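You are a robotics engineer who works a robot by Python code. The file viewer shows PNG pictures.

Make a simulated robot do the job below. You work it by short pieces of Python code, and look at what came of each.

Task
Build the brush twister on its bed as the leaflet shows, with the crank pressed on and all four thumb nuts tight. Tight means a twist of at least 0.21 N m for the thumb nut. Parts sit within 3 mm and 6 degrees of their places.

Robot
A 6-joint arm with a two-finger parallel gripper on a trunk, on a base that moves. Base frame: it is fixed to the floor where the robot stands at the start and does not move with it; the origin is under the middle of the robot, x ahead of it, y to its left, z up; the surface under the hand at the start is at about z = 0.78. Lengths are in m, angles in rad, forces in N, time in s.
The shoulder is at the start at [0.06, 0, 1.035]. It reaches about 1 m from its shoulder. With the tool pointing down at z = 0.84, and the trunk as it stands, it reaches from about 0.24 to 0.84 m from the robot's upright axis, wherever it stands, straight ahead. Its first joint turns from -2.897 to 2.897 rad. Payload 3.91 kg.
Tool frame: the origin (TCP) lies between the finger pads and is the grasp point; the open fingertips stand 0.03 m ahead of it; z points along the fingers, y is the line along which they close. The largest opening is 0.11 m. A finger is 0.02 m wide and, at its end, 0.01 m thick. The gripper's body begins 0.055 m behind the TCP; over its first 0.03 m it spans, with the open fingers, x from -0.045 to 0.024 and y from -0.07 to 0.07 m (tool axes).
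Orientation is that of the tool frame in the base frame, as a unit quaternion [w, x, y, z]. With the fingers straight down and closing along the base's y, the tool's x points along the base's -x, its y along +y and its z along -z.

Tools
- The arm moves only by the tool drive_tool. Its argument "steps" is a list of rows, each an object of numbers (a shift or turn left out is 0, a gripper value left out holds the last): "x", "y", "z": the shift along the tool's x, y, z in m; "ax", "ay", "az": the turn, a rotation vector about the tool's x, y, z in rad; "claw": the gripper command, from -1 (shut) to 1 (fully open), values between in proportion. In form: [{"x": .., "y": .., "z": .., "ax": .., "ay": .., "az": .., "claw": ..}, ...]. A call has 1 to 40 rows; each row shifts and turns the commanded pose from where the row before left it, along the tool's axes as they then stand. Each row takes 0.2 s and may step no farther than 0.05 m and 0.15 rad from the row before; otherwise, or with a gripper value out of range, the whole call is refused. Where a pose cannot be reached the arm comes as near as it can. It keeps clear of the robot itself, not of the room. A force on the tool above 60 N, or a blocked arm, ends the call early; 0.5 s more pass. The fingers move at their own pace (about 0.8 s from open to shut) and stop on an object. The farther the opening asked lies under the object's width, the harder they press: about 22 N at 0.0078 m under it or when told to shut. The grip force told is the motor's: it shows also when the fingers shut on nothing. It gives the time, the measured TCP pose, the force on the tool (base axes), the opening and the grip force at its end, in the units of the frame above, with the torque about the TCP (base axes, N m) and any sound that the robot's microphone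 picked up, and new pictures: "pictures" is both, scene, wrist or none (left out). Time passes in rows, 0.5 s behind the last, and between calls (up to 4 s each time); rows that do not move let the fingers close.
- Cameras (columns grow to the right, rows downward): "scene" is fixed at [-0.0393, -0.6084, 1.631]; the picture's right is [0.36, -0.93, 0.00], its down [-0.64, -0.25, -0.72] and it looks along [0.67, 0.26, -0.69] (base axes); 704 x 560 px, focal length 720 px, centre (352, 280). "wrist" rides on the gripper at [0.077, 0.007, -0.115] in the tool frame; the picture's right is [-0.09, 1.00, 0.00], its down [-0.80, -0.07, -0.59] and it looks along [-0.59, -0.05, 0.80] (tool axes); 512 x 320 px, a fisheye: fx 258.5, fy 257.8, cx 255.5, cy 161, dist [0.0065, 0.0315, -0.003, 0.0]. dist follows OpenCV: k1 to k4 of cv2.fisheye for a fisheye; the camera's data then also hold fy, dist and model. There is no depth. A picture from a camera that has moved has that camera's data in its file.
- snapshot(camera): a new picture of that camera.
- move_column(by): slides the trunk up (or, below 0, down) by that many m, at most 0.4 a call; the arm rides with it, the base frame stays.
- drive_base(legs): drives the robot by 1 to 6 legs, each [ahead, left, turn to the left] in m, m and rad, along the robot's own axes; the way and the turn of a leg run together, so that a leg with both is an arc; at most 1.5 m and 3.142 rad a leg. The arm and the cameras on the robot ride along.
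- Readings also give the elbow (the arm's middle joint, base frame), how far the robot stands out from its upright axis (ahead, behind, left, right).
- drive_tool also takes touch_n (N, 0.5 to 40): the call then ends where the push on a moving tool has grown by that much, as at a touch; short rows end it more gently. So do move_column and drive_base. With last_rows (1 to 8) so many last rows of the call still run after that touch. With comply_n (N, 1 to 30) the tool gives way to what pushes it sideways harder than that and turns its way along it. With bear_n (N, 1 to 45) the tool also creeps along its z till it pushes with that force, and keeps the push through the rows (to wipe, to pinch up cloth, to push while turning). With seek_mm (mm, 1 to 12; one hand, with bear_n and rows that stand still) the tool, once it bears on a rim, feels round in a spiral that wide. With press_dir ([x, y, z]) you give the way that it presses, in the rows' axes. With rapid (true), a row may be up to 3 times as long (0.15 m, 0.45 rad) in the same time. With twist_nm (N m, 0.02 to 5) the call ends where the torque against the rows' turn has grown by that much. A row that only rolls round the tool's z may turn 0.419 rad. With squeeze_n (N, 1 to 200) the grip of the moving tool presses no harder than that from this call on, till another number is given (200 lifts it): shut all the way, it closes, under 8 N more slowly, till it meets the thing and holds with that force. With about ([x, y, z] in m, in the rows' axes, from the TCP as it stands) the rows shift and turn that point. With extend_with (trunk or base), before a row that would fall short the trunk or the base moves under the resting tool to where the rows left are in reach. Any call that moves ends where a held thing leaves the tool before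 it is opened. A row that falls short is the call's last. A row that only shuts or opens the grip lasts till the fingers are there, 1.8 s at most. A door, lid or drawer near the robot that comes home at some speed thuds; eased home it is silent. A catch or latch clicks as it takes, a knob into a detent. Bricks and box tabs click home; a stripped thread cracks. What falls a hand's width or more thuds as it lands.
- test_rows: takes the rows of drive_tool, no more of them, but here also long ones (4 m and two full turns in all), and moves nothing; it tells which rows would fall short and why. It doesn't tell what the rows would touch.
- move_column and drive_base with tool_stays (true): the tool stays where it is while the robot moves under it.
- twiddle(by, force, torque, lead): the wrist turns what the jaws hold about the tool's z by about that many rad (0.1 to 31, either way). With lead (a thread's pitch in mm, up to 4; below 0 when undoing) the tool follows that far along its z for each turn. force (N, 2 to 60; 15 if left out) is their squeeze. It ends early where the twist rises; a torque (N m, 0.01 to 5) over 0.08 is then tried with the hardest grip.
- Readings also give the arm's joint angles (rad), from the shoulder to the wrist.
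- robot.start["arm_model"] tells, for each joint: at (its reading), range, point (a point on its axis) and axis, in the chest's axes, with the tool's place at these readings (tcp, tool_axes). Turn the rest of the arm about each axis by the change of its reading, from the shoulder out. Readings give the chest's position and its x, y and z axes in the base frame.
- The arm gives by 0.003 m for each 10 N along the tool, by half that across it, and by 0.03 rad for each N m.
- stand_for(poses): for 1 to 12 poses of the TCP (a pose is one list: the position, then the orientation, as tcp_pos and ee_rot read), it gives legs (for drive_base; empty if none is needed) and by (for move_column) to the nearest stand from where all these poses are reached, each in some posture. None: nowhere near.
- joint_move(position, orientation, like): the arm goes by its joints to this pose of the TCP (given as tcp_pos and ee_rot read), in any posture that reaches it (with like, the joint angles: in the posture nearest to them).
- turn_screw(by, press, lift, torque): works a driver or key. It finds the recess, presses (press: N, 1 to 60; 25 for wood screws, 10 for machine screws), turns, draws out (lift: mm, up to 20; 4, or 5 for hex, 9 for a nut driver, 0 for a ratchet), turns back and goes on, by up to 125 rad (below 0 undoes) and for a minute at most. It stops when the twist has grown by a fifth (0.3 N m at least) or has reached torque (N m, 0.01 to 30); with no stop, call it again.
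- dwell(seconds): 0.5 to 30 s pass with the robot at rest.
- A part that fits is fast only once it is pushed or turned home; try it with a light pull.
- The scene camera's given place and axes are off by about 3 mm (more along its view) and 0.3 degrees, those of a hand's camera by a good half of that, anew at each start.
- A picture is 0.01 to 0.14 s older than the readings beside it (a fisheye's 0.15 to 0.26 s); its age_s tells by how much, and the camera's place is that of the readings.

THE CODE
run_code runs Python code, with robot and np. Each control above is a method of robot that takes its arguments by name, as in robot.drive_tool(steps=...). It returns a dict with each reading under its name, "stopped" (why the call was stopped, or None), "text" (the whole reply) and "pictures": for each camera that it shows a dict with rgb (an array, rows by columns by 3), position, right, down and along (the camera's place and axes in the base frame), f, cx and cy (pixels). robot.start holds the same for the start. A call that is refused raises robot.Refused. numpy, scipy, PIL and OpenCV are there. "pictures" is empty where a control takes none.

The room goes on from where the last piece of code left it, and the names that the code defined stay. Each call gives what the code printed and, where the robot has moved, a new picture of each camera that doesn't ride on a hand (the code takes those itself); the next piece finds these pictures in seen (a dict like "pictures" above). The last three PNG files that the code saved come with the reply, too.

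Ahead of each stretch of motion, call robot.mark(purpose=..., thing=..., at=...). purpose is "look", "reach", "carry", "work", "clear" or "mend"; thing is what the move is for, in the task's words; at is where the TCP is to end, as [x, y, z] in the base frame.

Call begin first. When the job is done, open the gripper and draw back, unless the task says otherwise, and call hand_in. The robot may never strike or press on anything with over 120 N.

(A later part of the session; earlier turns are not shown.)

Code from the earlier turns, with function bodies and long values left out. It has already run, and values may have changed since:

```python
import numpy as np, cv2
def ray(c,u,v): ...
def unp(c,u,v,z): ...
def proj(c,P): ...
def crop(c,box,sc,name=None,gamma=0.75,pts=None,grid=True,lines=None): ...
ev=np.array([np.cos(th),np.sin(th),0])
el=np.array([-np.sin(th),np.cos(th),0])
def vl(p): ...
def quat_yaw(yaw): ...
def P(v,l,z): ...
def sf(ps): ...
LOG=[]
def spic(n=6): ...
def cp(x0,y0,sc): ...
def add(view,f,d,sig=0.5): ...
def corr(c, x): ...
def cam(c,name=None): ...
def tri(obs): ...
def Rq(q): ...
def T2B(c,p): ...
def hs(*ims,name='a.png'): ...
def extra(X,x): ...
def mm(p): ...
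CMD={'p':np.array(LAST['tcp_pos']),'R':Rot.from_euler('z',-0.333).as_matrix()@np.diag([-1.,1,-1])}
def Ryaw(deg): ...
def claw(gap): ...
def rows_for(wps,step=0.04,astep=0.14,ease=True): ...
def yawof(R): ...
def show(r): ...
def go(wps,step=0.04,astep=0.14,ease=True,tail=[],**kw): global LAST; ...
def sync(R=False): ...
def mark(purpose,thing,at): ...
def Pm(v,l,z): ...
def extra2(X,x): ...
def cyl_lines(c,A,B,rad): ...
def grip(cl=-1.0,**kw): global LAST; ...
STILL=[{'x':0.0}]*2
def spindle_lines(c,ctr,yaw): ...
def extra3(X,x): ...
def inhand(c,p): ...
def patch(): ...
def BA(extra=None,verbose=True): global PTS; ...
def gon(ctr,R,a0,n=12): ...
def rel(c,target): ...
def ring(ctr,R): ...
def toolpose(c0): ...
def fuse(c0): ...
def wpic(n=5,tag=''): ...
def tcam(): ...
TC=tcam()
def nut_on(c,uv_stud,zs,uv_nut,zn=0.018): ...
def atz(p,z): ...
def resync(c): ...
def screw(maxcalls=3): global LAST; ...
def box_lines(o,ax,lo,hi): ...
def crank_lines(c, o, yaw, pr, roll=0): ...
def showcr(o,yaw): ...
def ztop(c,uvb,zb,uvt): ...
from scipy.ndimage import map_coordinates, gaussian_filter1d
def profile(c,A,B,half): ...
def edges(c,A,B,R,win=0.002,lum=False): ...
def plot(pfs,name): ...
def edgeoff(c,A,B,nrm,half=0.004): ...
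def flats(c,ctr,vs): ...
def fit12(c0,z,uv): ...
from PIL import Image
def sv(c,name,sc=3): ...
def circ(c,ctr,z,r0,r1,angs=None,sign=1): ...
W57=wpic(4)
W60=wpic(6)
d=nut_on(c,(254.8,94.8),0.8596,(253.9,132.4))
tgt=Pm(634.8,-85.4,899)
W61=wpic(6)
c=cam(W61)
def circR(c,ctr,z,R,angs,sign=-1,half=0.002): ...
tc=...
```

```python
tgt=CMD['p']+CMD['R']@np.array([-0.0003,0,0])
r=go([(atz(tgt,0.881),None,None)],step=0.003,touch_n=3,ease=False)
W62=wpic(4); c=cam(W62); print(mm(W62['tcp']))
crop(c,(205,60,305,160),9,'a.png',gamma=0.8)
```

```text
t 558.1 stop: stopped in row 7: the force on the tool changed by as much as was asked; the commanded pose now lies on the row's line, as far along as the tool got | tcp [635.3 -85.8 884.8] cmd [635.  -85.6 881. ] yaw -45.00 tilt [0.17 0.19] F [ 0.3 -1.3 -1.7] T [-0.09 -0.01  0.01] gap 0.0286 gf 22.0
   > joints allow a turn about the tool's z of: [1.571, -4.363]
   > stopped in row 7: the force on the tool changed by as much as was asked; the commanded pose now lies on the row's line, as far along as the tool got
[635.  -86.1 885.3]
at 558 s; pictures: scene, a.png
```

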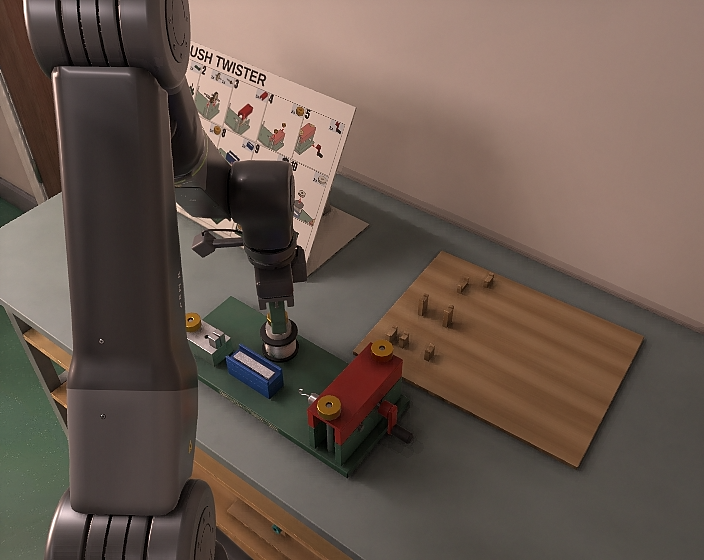

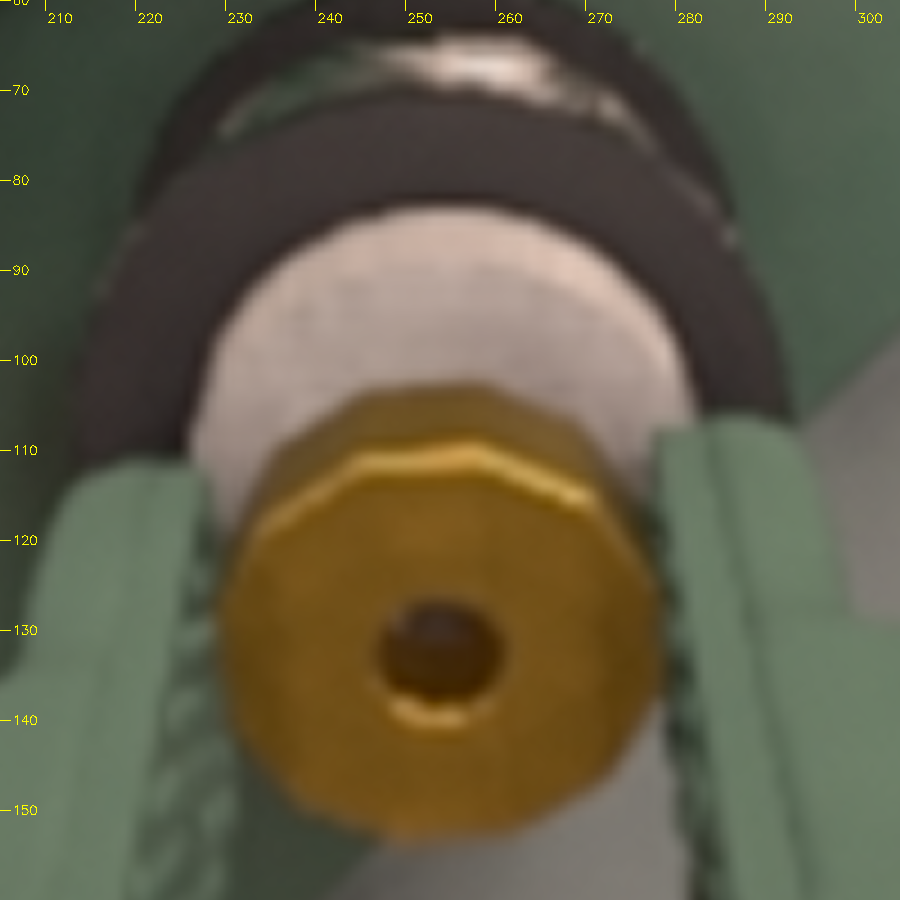

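```python
mark('work','spool thumb nut',Pm(635,-85.8,880))
r=robot.twiddle(by=31,force=20,torque=0.28,lead=1.25); LAST=r; show(r)
W63=wpic(4); c=cam(W63); print(mm(W63['tcp']))
crop(c,(205,60,305,160),9,'a.png',gamma=0.8)
```

```text
t 622.6 stop: None | tcp [634.7 -84.4 879.3] cmd [635.  -85.6 881. ] yaw -115.21 tilt [ 0.32 -0.92] F [ 0.8  0.  -0.1] T [ 0.03 -0.02  0.03] gap 0.0447 gf 0.1
   > mean force: [-0.06, -0.19, -0.22]
   > fingers rolled: 20.071
   > strokes: 7
[634.6 -85.2 880.2]
at 623 s; pictures: scene, a.png
```

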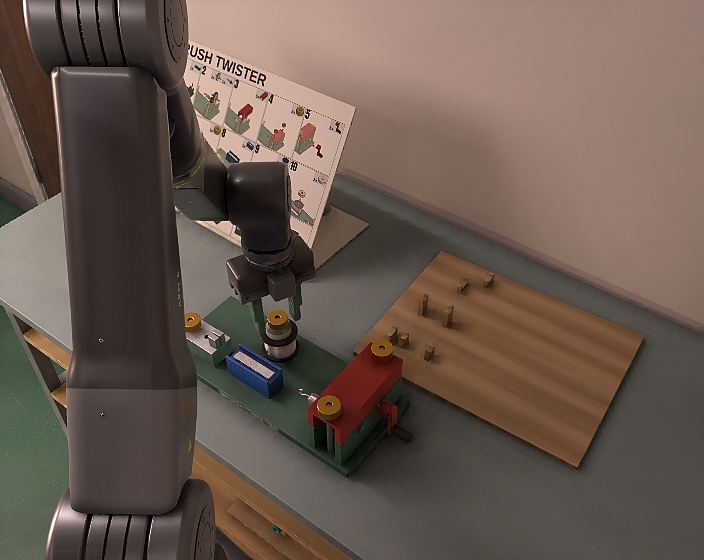

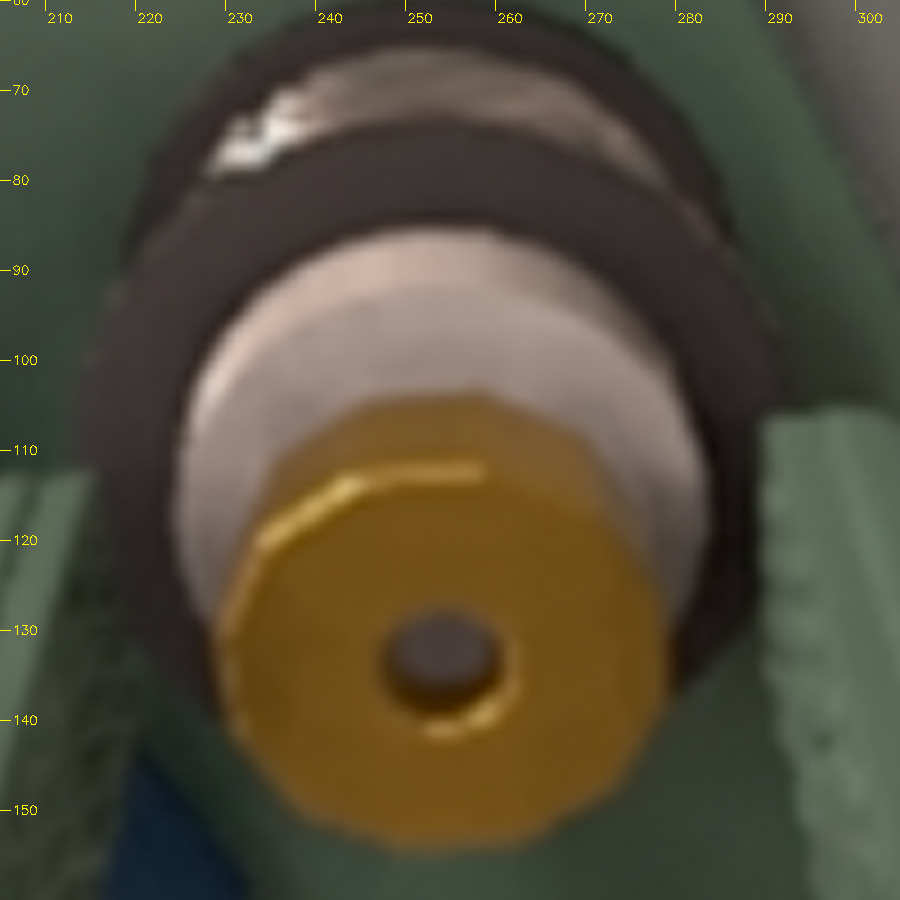

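```python
r=robot.twiddle(by=14,force=20,torque=0.28,lead=1.25); LAST=r; show(r)
W64=wpic(4); c=cam(W64); print(mm(W64['tcp']))
crop(c,(205,60,305,160),9,'a.png',gamma=0.8)
```

```text
t 654.1 stop: the twist at the wrist rose to the torque asked for | tcp [634.9 -84.8 879.3] cmd [635.  -85.6 881. ] yaw -24.87 tilt [ 0.24 -1.17] F [ 1.8 -0.  -0.3] T [-0.02  0.04  0.04] gap 0.0447 gf 0.1
   > mean force: [-0.44, -0.19, -0.19]
   > fingers rolled: 5.69
   > strokes: 4
   > stopped: the twist at the wrist rose to the torque asked for
[634.6 -84.8 880. ]
at 654 s; pictures: scene, a.png
```

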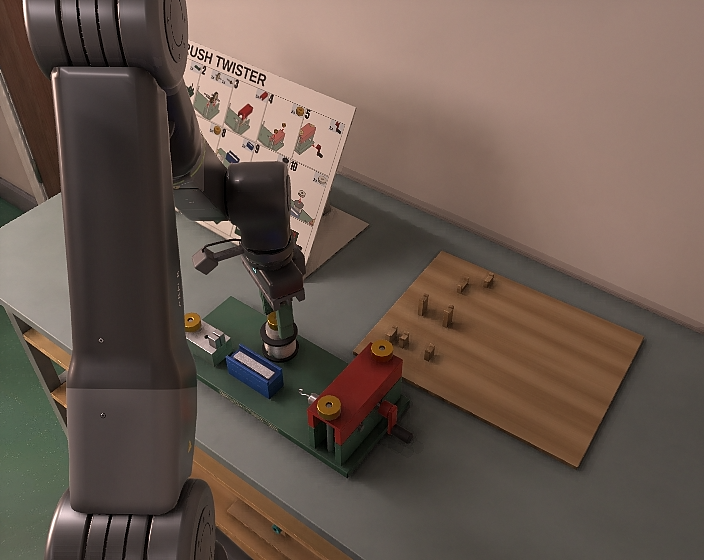

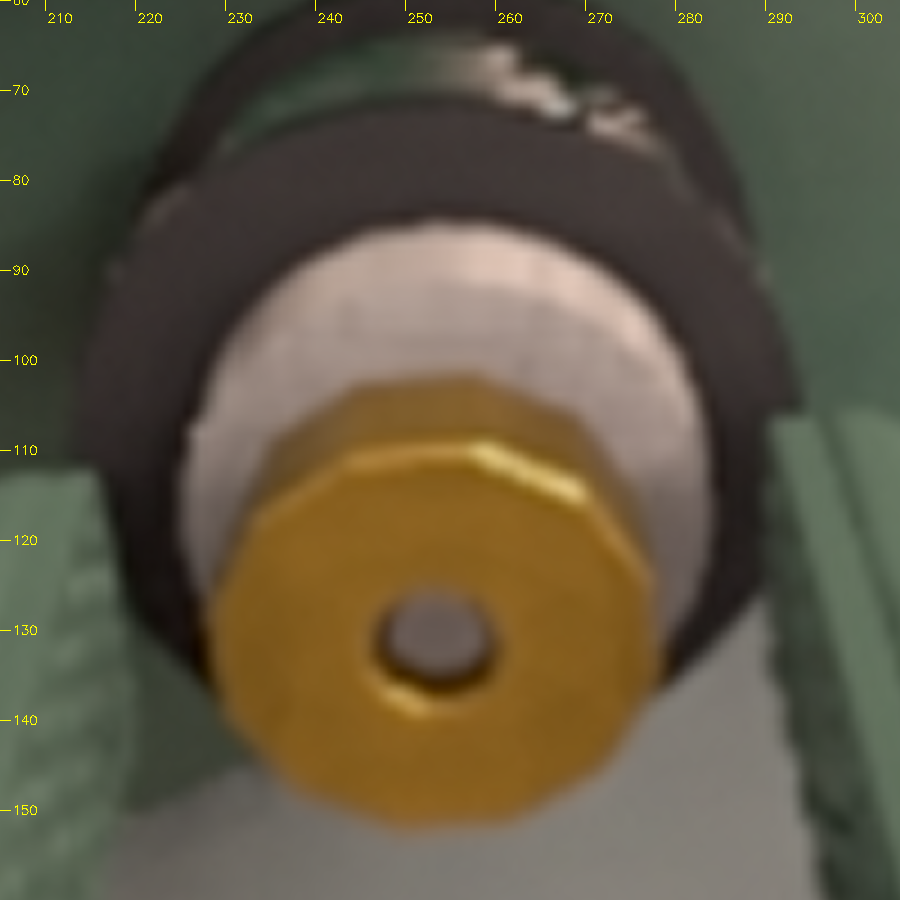

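```python
resync(W64)
end=Pm(540,-90,1030)
mark('clear','spool thumb nut',end)
r=go([(atz(CMD['p'],0.925),None,None),(Pm(610,-87,975),Ryaw(-15),claw(0.11)),(end,Ryaw(0),None)],tail=STILL)
W65=wpic(6); c=cam(W65); S65=spic(6); s=cam(S65)
crop(c,(70,0,380,190),4.5,'a.png',gamma=0.75)
crop(s,(150,280,440,490),5,'b.png',gamma=0.75)
```

```text
t 656.4 stop: None | tcp [ 539.9  -90.3 1030.9] cmd [ 540.  -90. 1030.] yaw -0.17 tilt [0.33 0.16] F [-0.4 -1.1  0.6] T [ 0.05 -0.02  0.  ] gap 0.1099 gf 0.1
   > mean force: [-0.44, -0.29, -0.44]
   > joints allow a turn about the tool's z of: [2.269, -3.665]
at 656 s; pictures: scene, a.png, b.png
```

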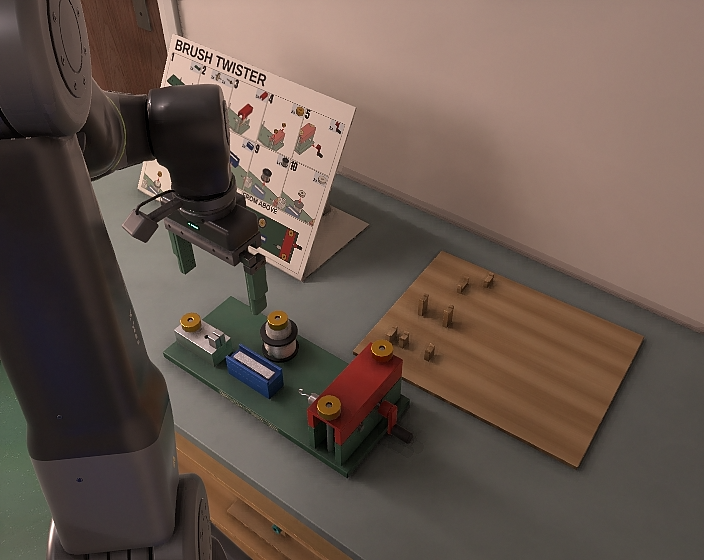

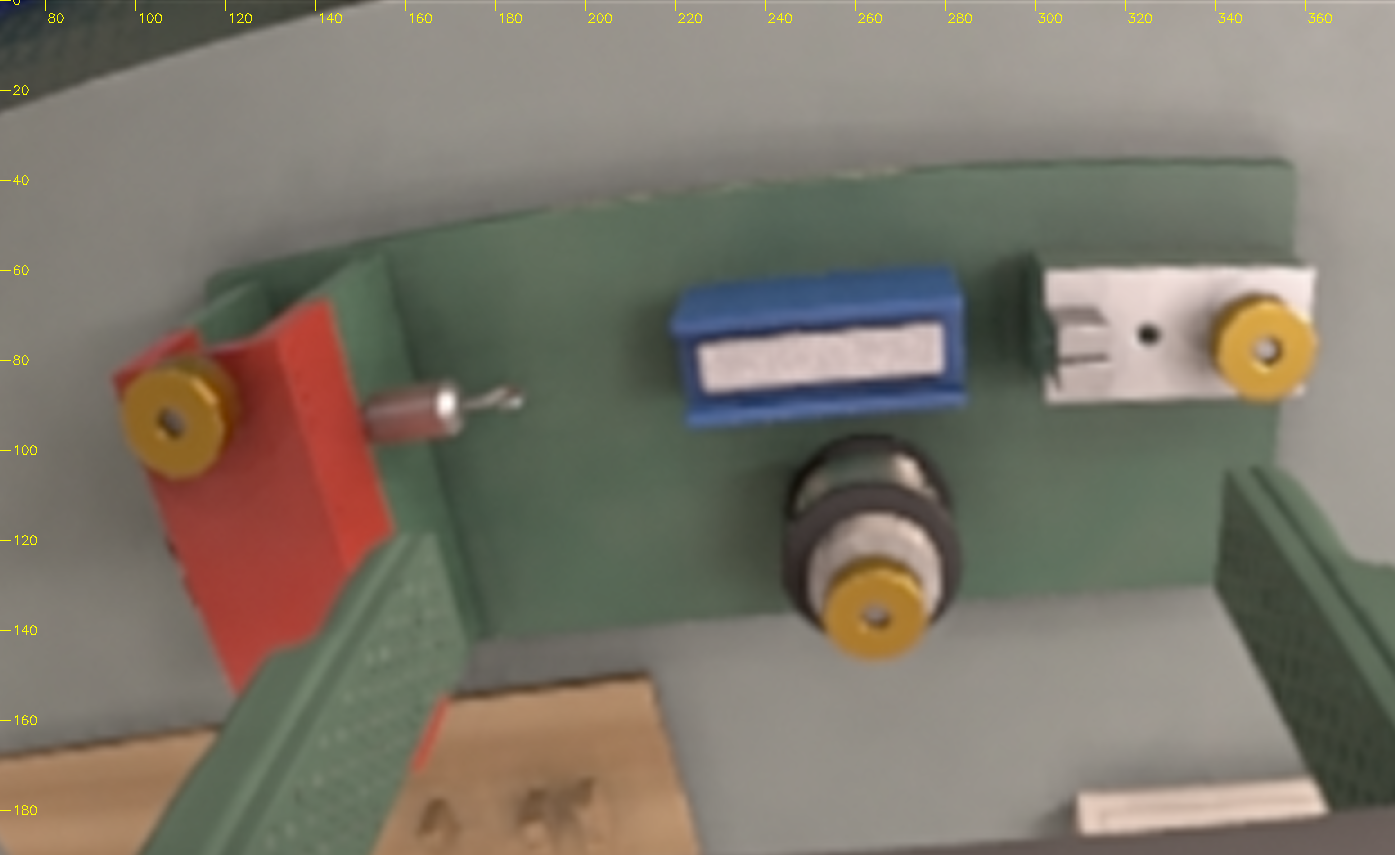

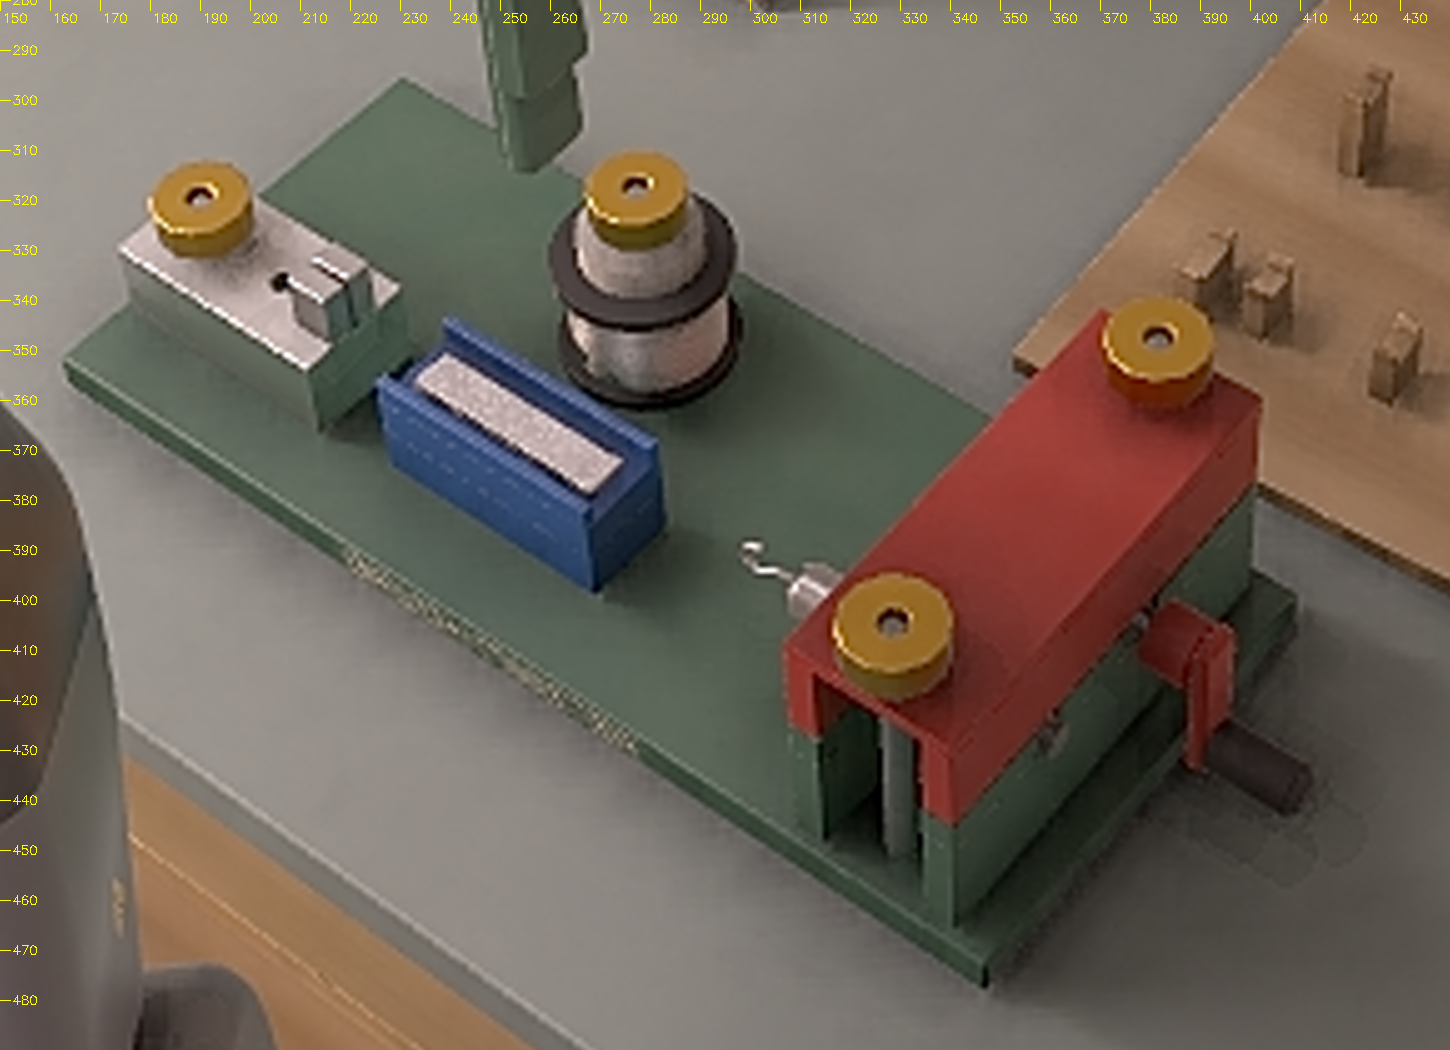

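```python
fs=cp(150,280,5); fw=cp(70,0,4.5)
for nm,a,b in [('tail nut',(200,196),(1266,349)),('spool nut',(636,185),(875,615)),('front nut',(892,620),(173,423))]:
    print(nm,mm(tri([(s,fs(*a)),(c,fw(*b))])))
print('back nut (z 895)',mm(unp(s,*fs(1157,337),0.895)))
stp=[unp(c,*fw(*p),0.8279) for p in [(699,345),(944,320),(946,373),(703,396)]]; d=(stp[1]+stp[2]-stp[0]-stp[3])/2
print('tray',mm(np.mean(stp,0)),np.degrees(np.arctan2(-d@ev,d@el)))
tp=[unp(c,*fw(*p),0.8247) for p in [(1043,267),(1314,266),(1303,395),(1045,403)]]; d=(tp[1]+tp[2]-tp[0]-tp[3])/2
print('tailstock',mm(np.mean(tp,0)),np.degrees(np.arctan2(-d@ev,d@el)))
be=[unp(c,*fw(*p),0.7936) for p in [(1295,163),(207,281)]]; d=be[0]-be[1]; print('bed',[mm(x) for x in be],np.degrees(np.arctan2(-d@ev,d@el)))
by=np.radians(-0.35); axb=[np.cos(by)*ev+np.sin(by)*el,-np.sin(by)*ev+np.cos(by)*el,np.array([0,0,1.])]
L=box_lines(Pm(568.05,-94.75,793.6),axb,(-0.016,-0.04,0),(0.016,0.04,0.039))+[ring(Pm(634.9,-86.3,834.7),0.0277),ring(Pm(634.9,-86.3,793.6),0.0277),ring(Pm(634.9,-86.3,844.7),0.019)]
a=crop(s,(160,295,310,410),7,gamma=0.75,lines=L)
# leaflet top view, rectified, with the real crank end for comparison
src=np.float32([cp(228,190,9)(*p) for p in [(127,119),(636,384),(551,659),(55,383)]])
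H=cv2.getPerspectiveTransform(src,np.float32([(673.7,53.1),(671.4,-296.3),(522.4,-295.1),(524.2,53.8)]))
q=H@np.array([*cp(228,190,9)(659,524),1]); print('leaflet crank end',(q[:2]/q[2]).round(1))
e=ray(s,*fs(1297,790)); p0=np.array(s['position']); t=(Pm(611,0,0)@ev-p0@ev)/(e@ev); print('real crank end',mm(p0+t*e))
Image.fromarray(a).save('a.png')
```

```text
tail nut [567.   27.5 845.9]
spool nut [633.2 -86.7 865.2]
front nut [ 538.1 -254.5  895.2]
back nut (z 895) [ 653.1 -255.3  895. ]
tray [568.9 -95.4 827.9] 0.43968515498564653
tailstock [568.9   8.3 824.7] -0.7644738204609083
bed [array([524. ,  53.2, 793.6]), array([ 522.7, -293.8,  793.6])] -0.219028868941798
leaflet crank end [ 612.4 -332.7]
real crank end [ 611.  -333.2  801.6]
at 656 s; pictures: a.png
```

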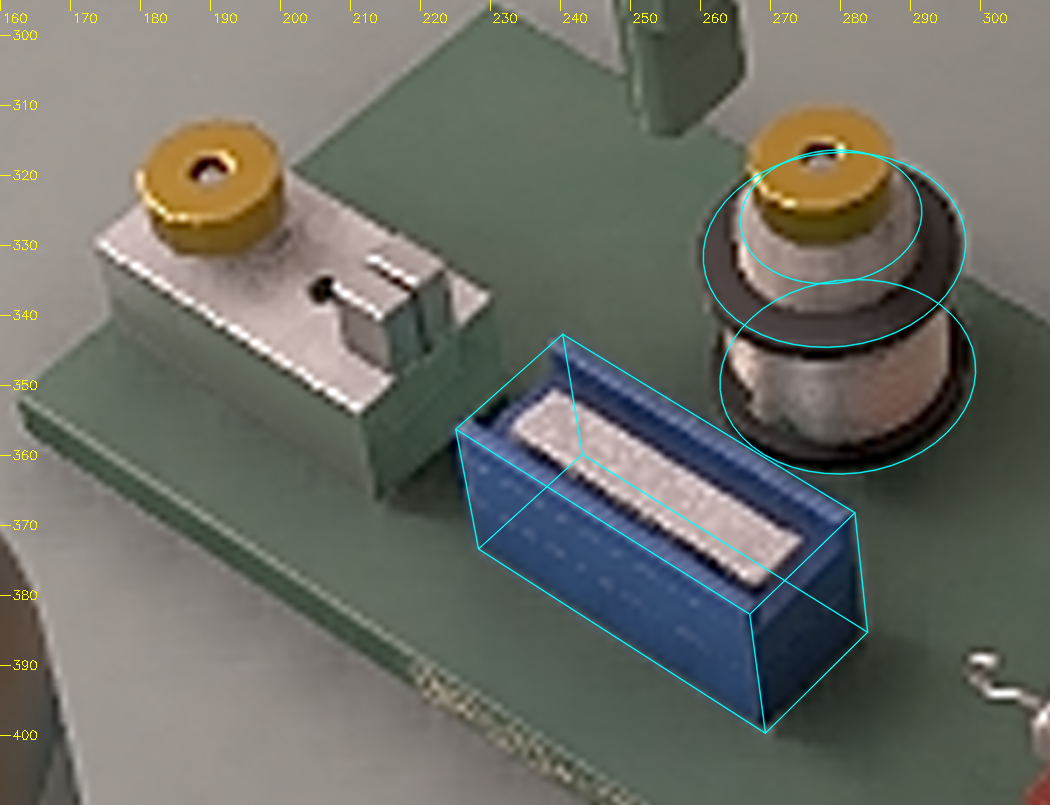

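Request:
hand_in()

```text
Handed in.
```

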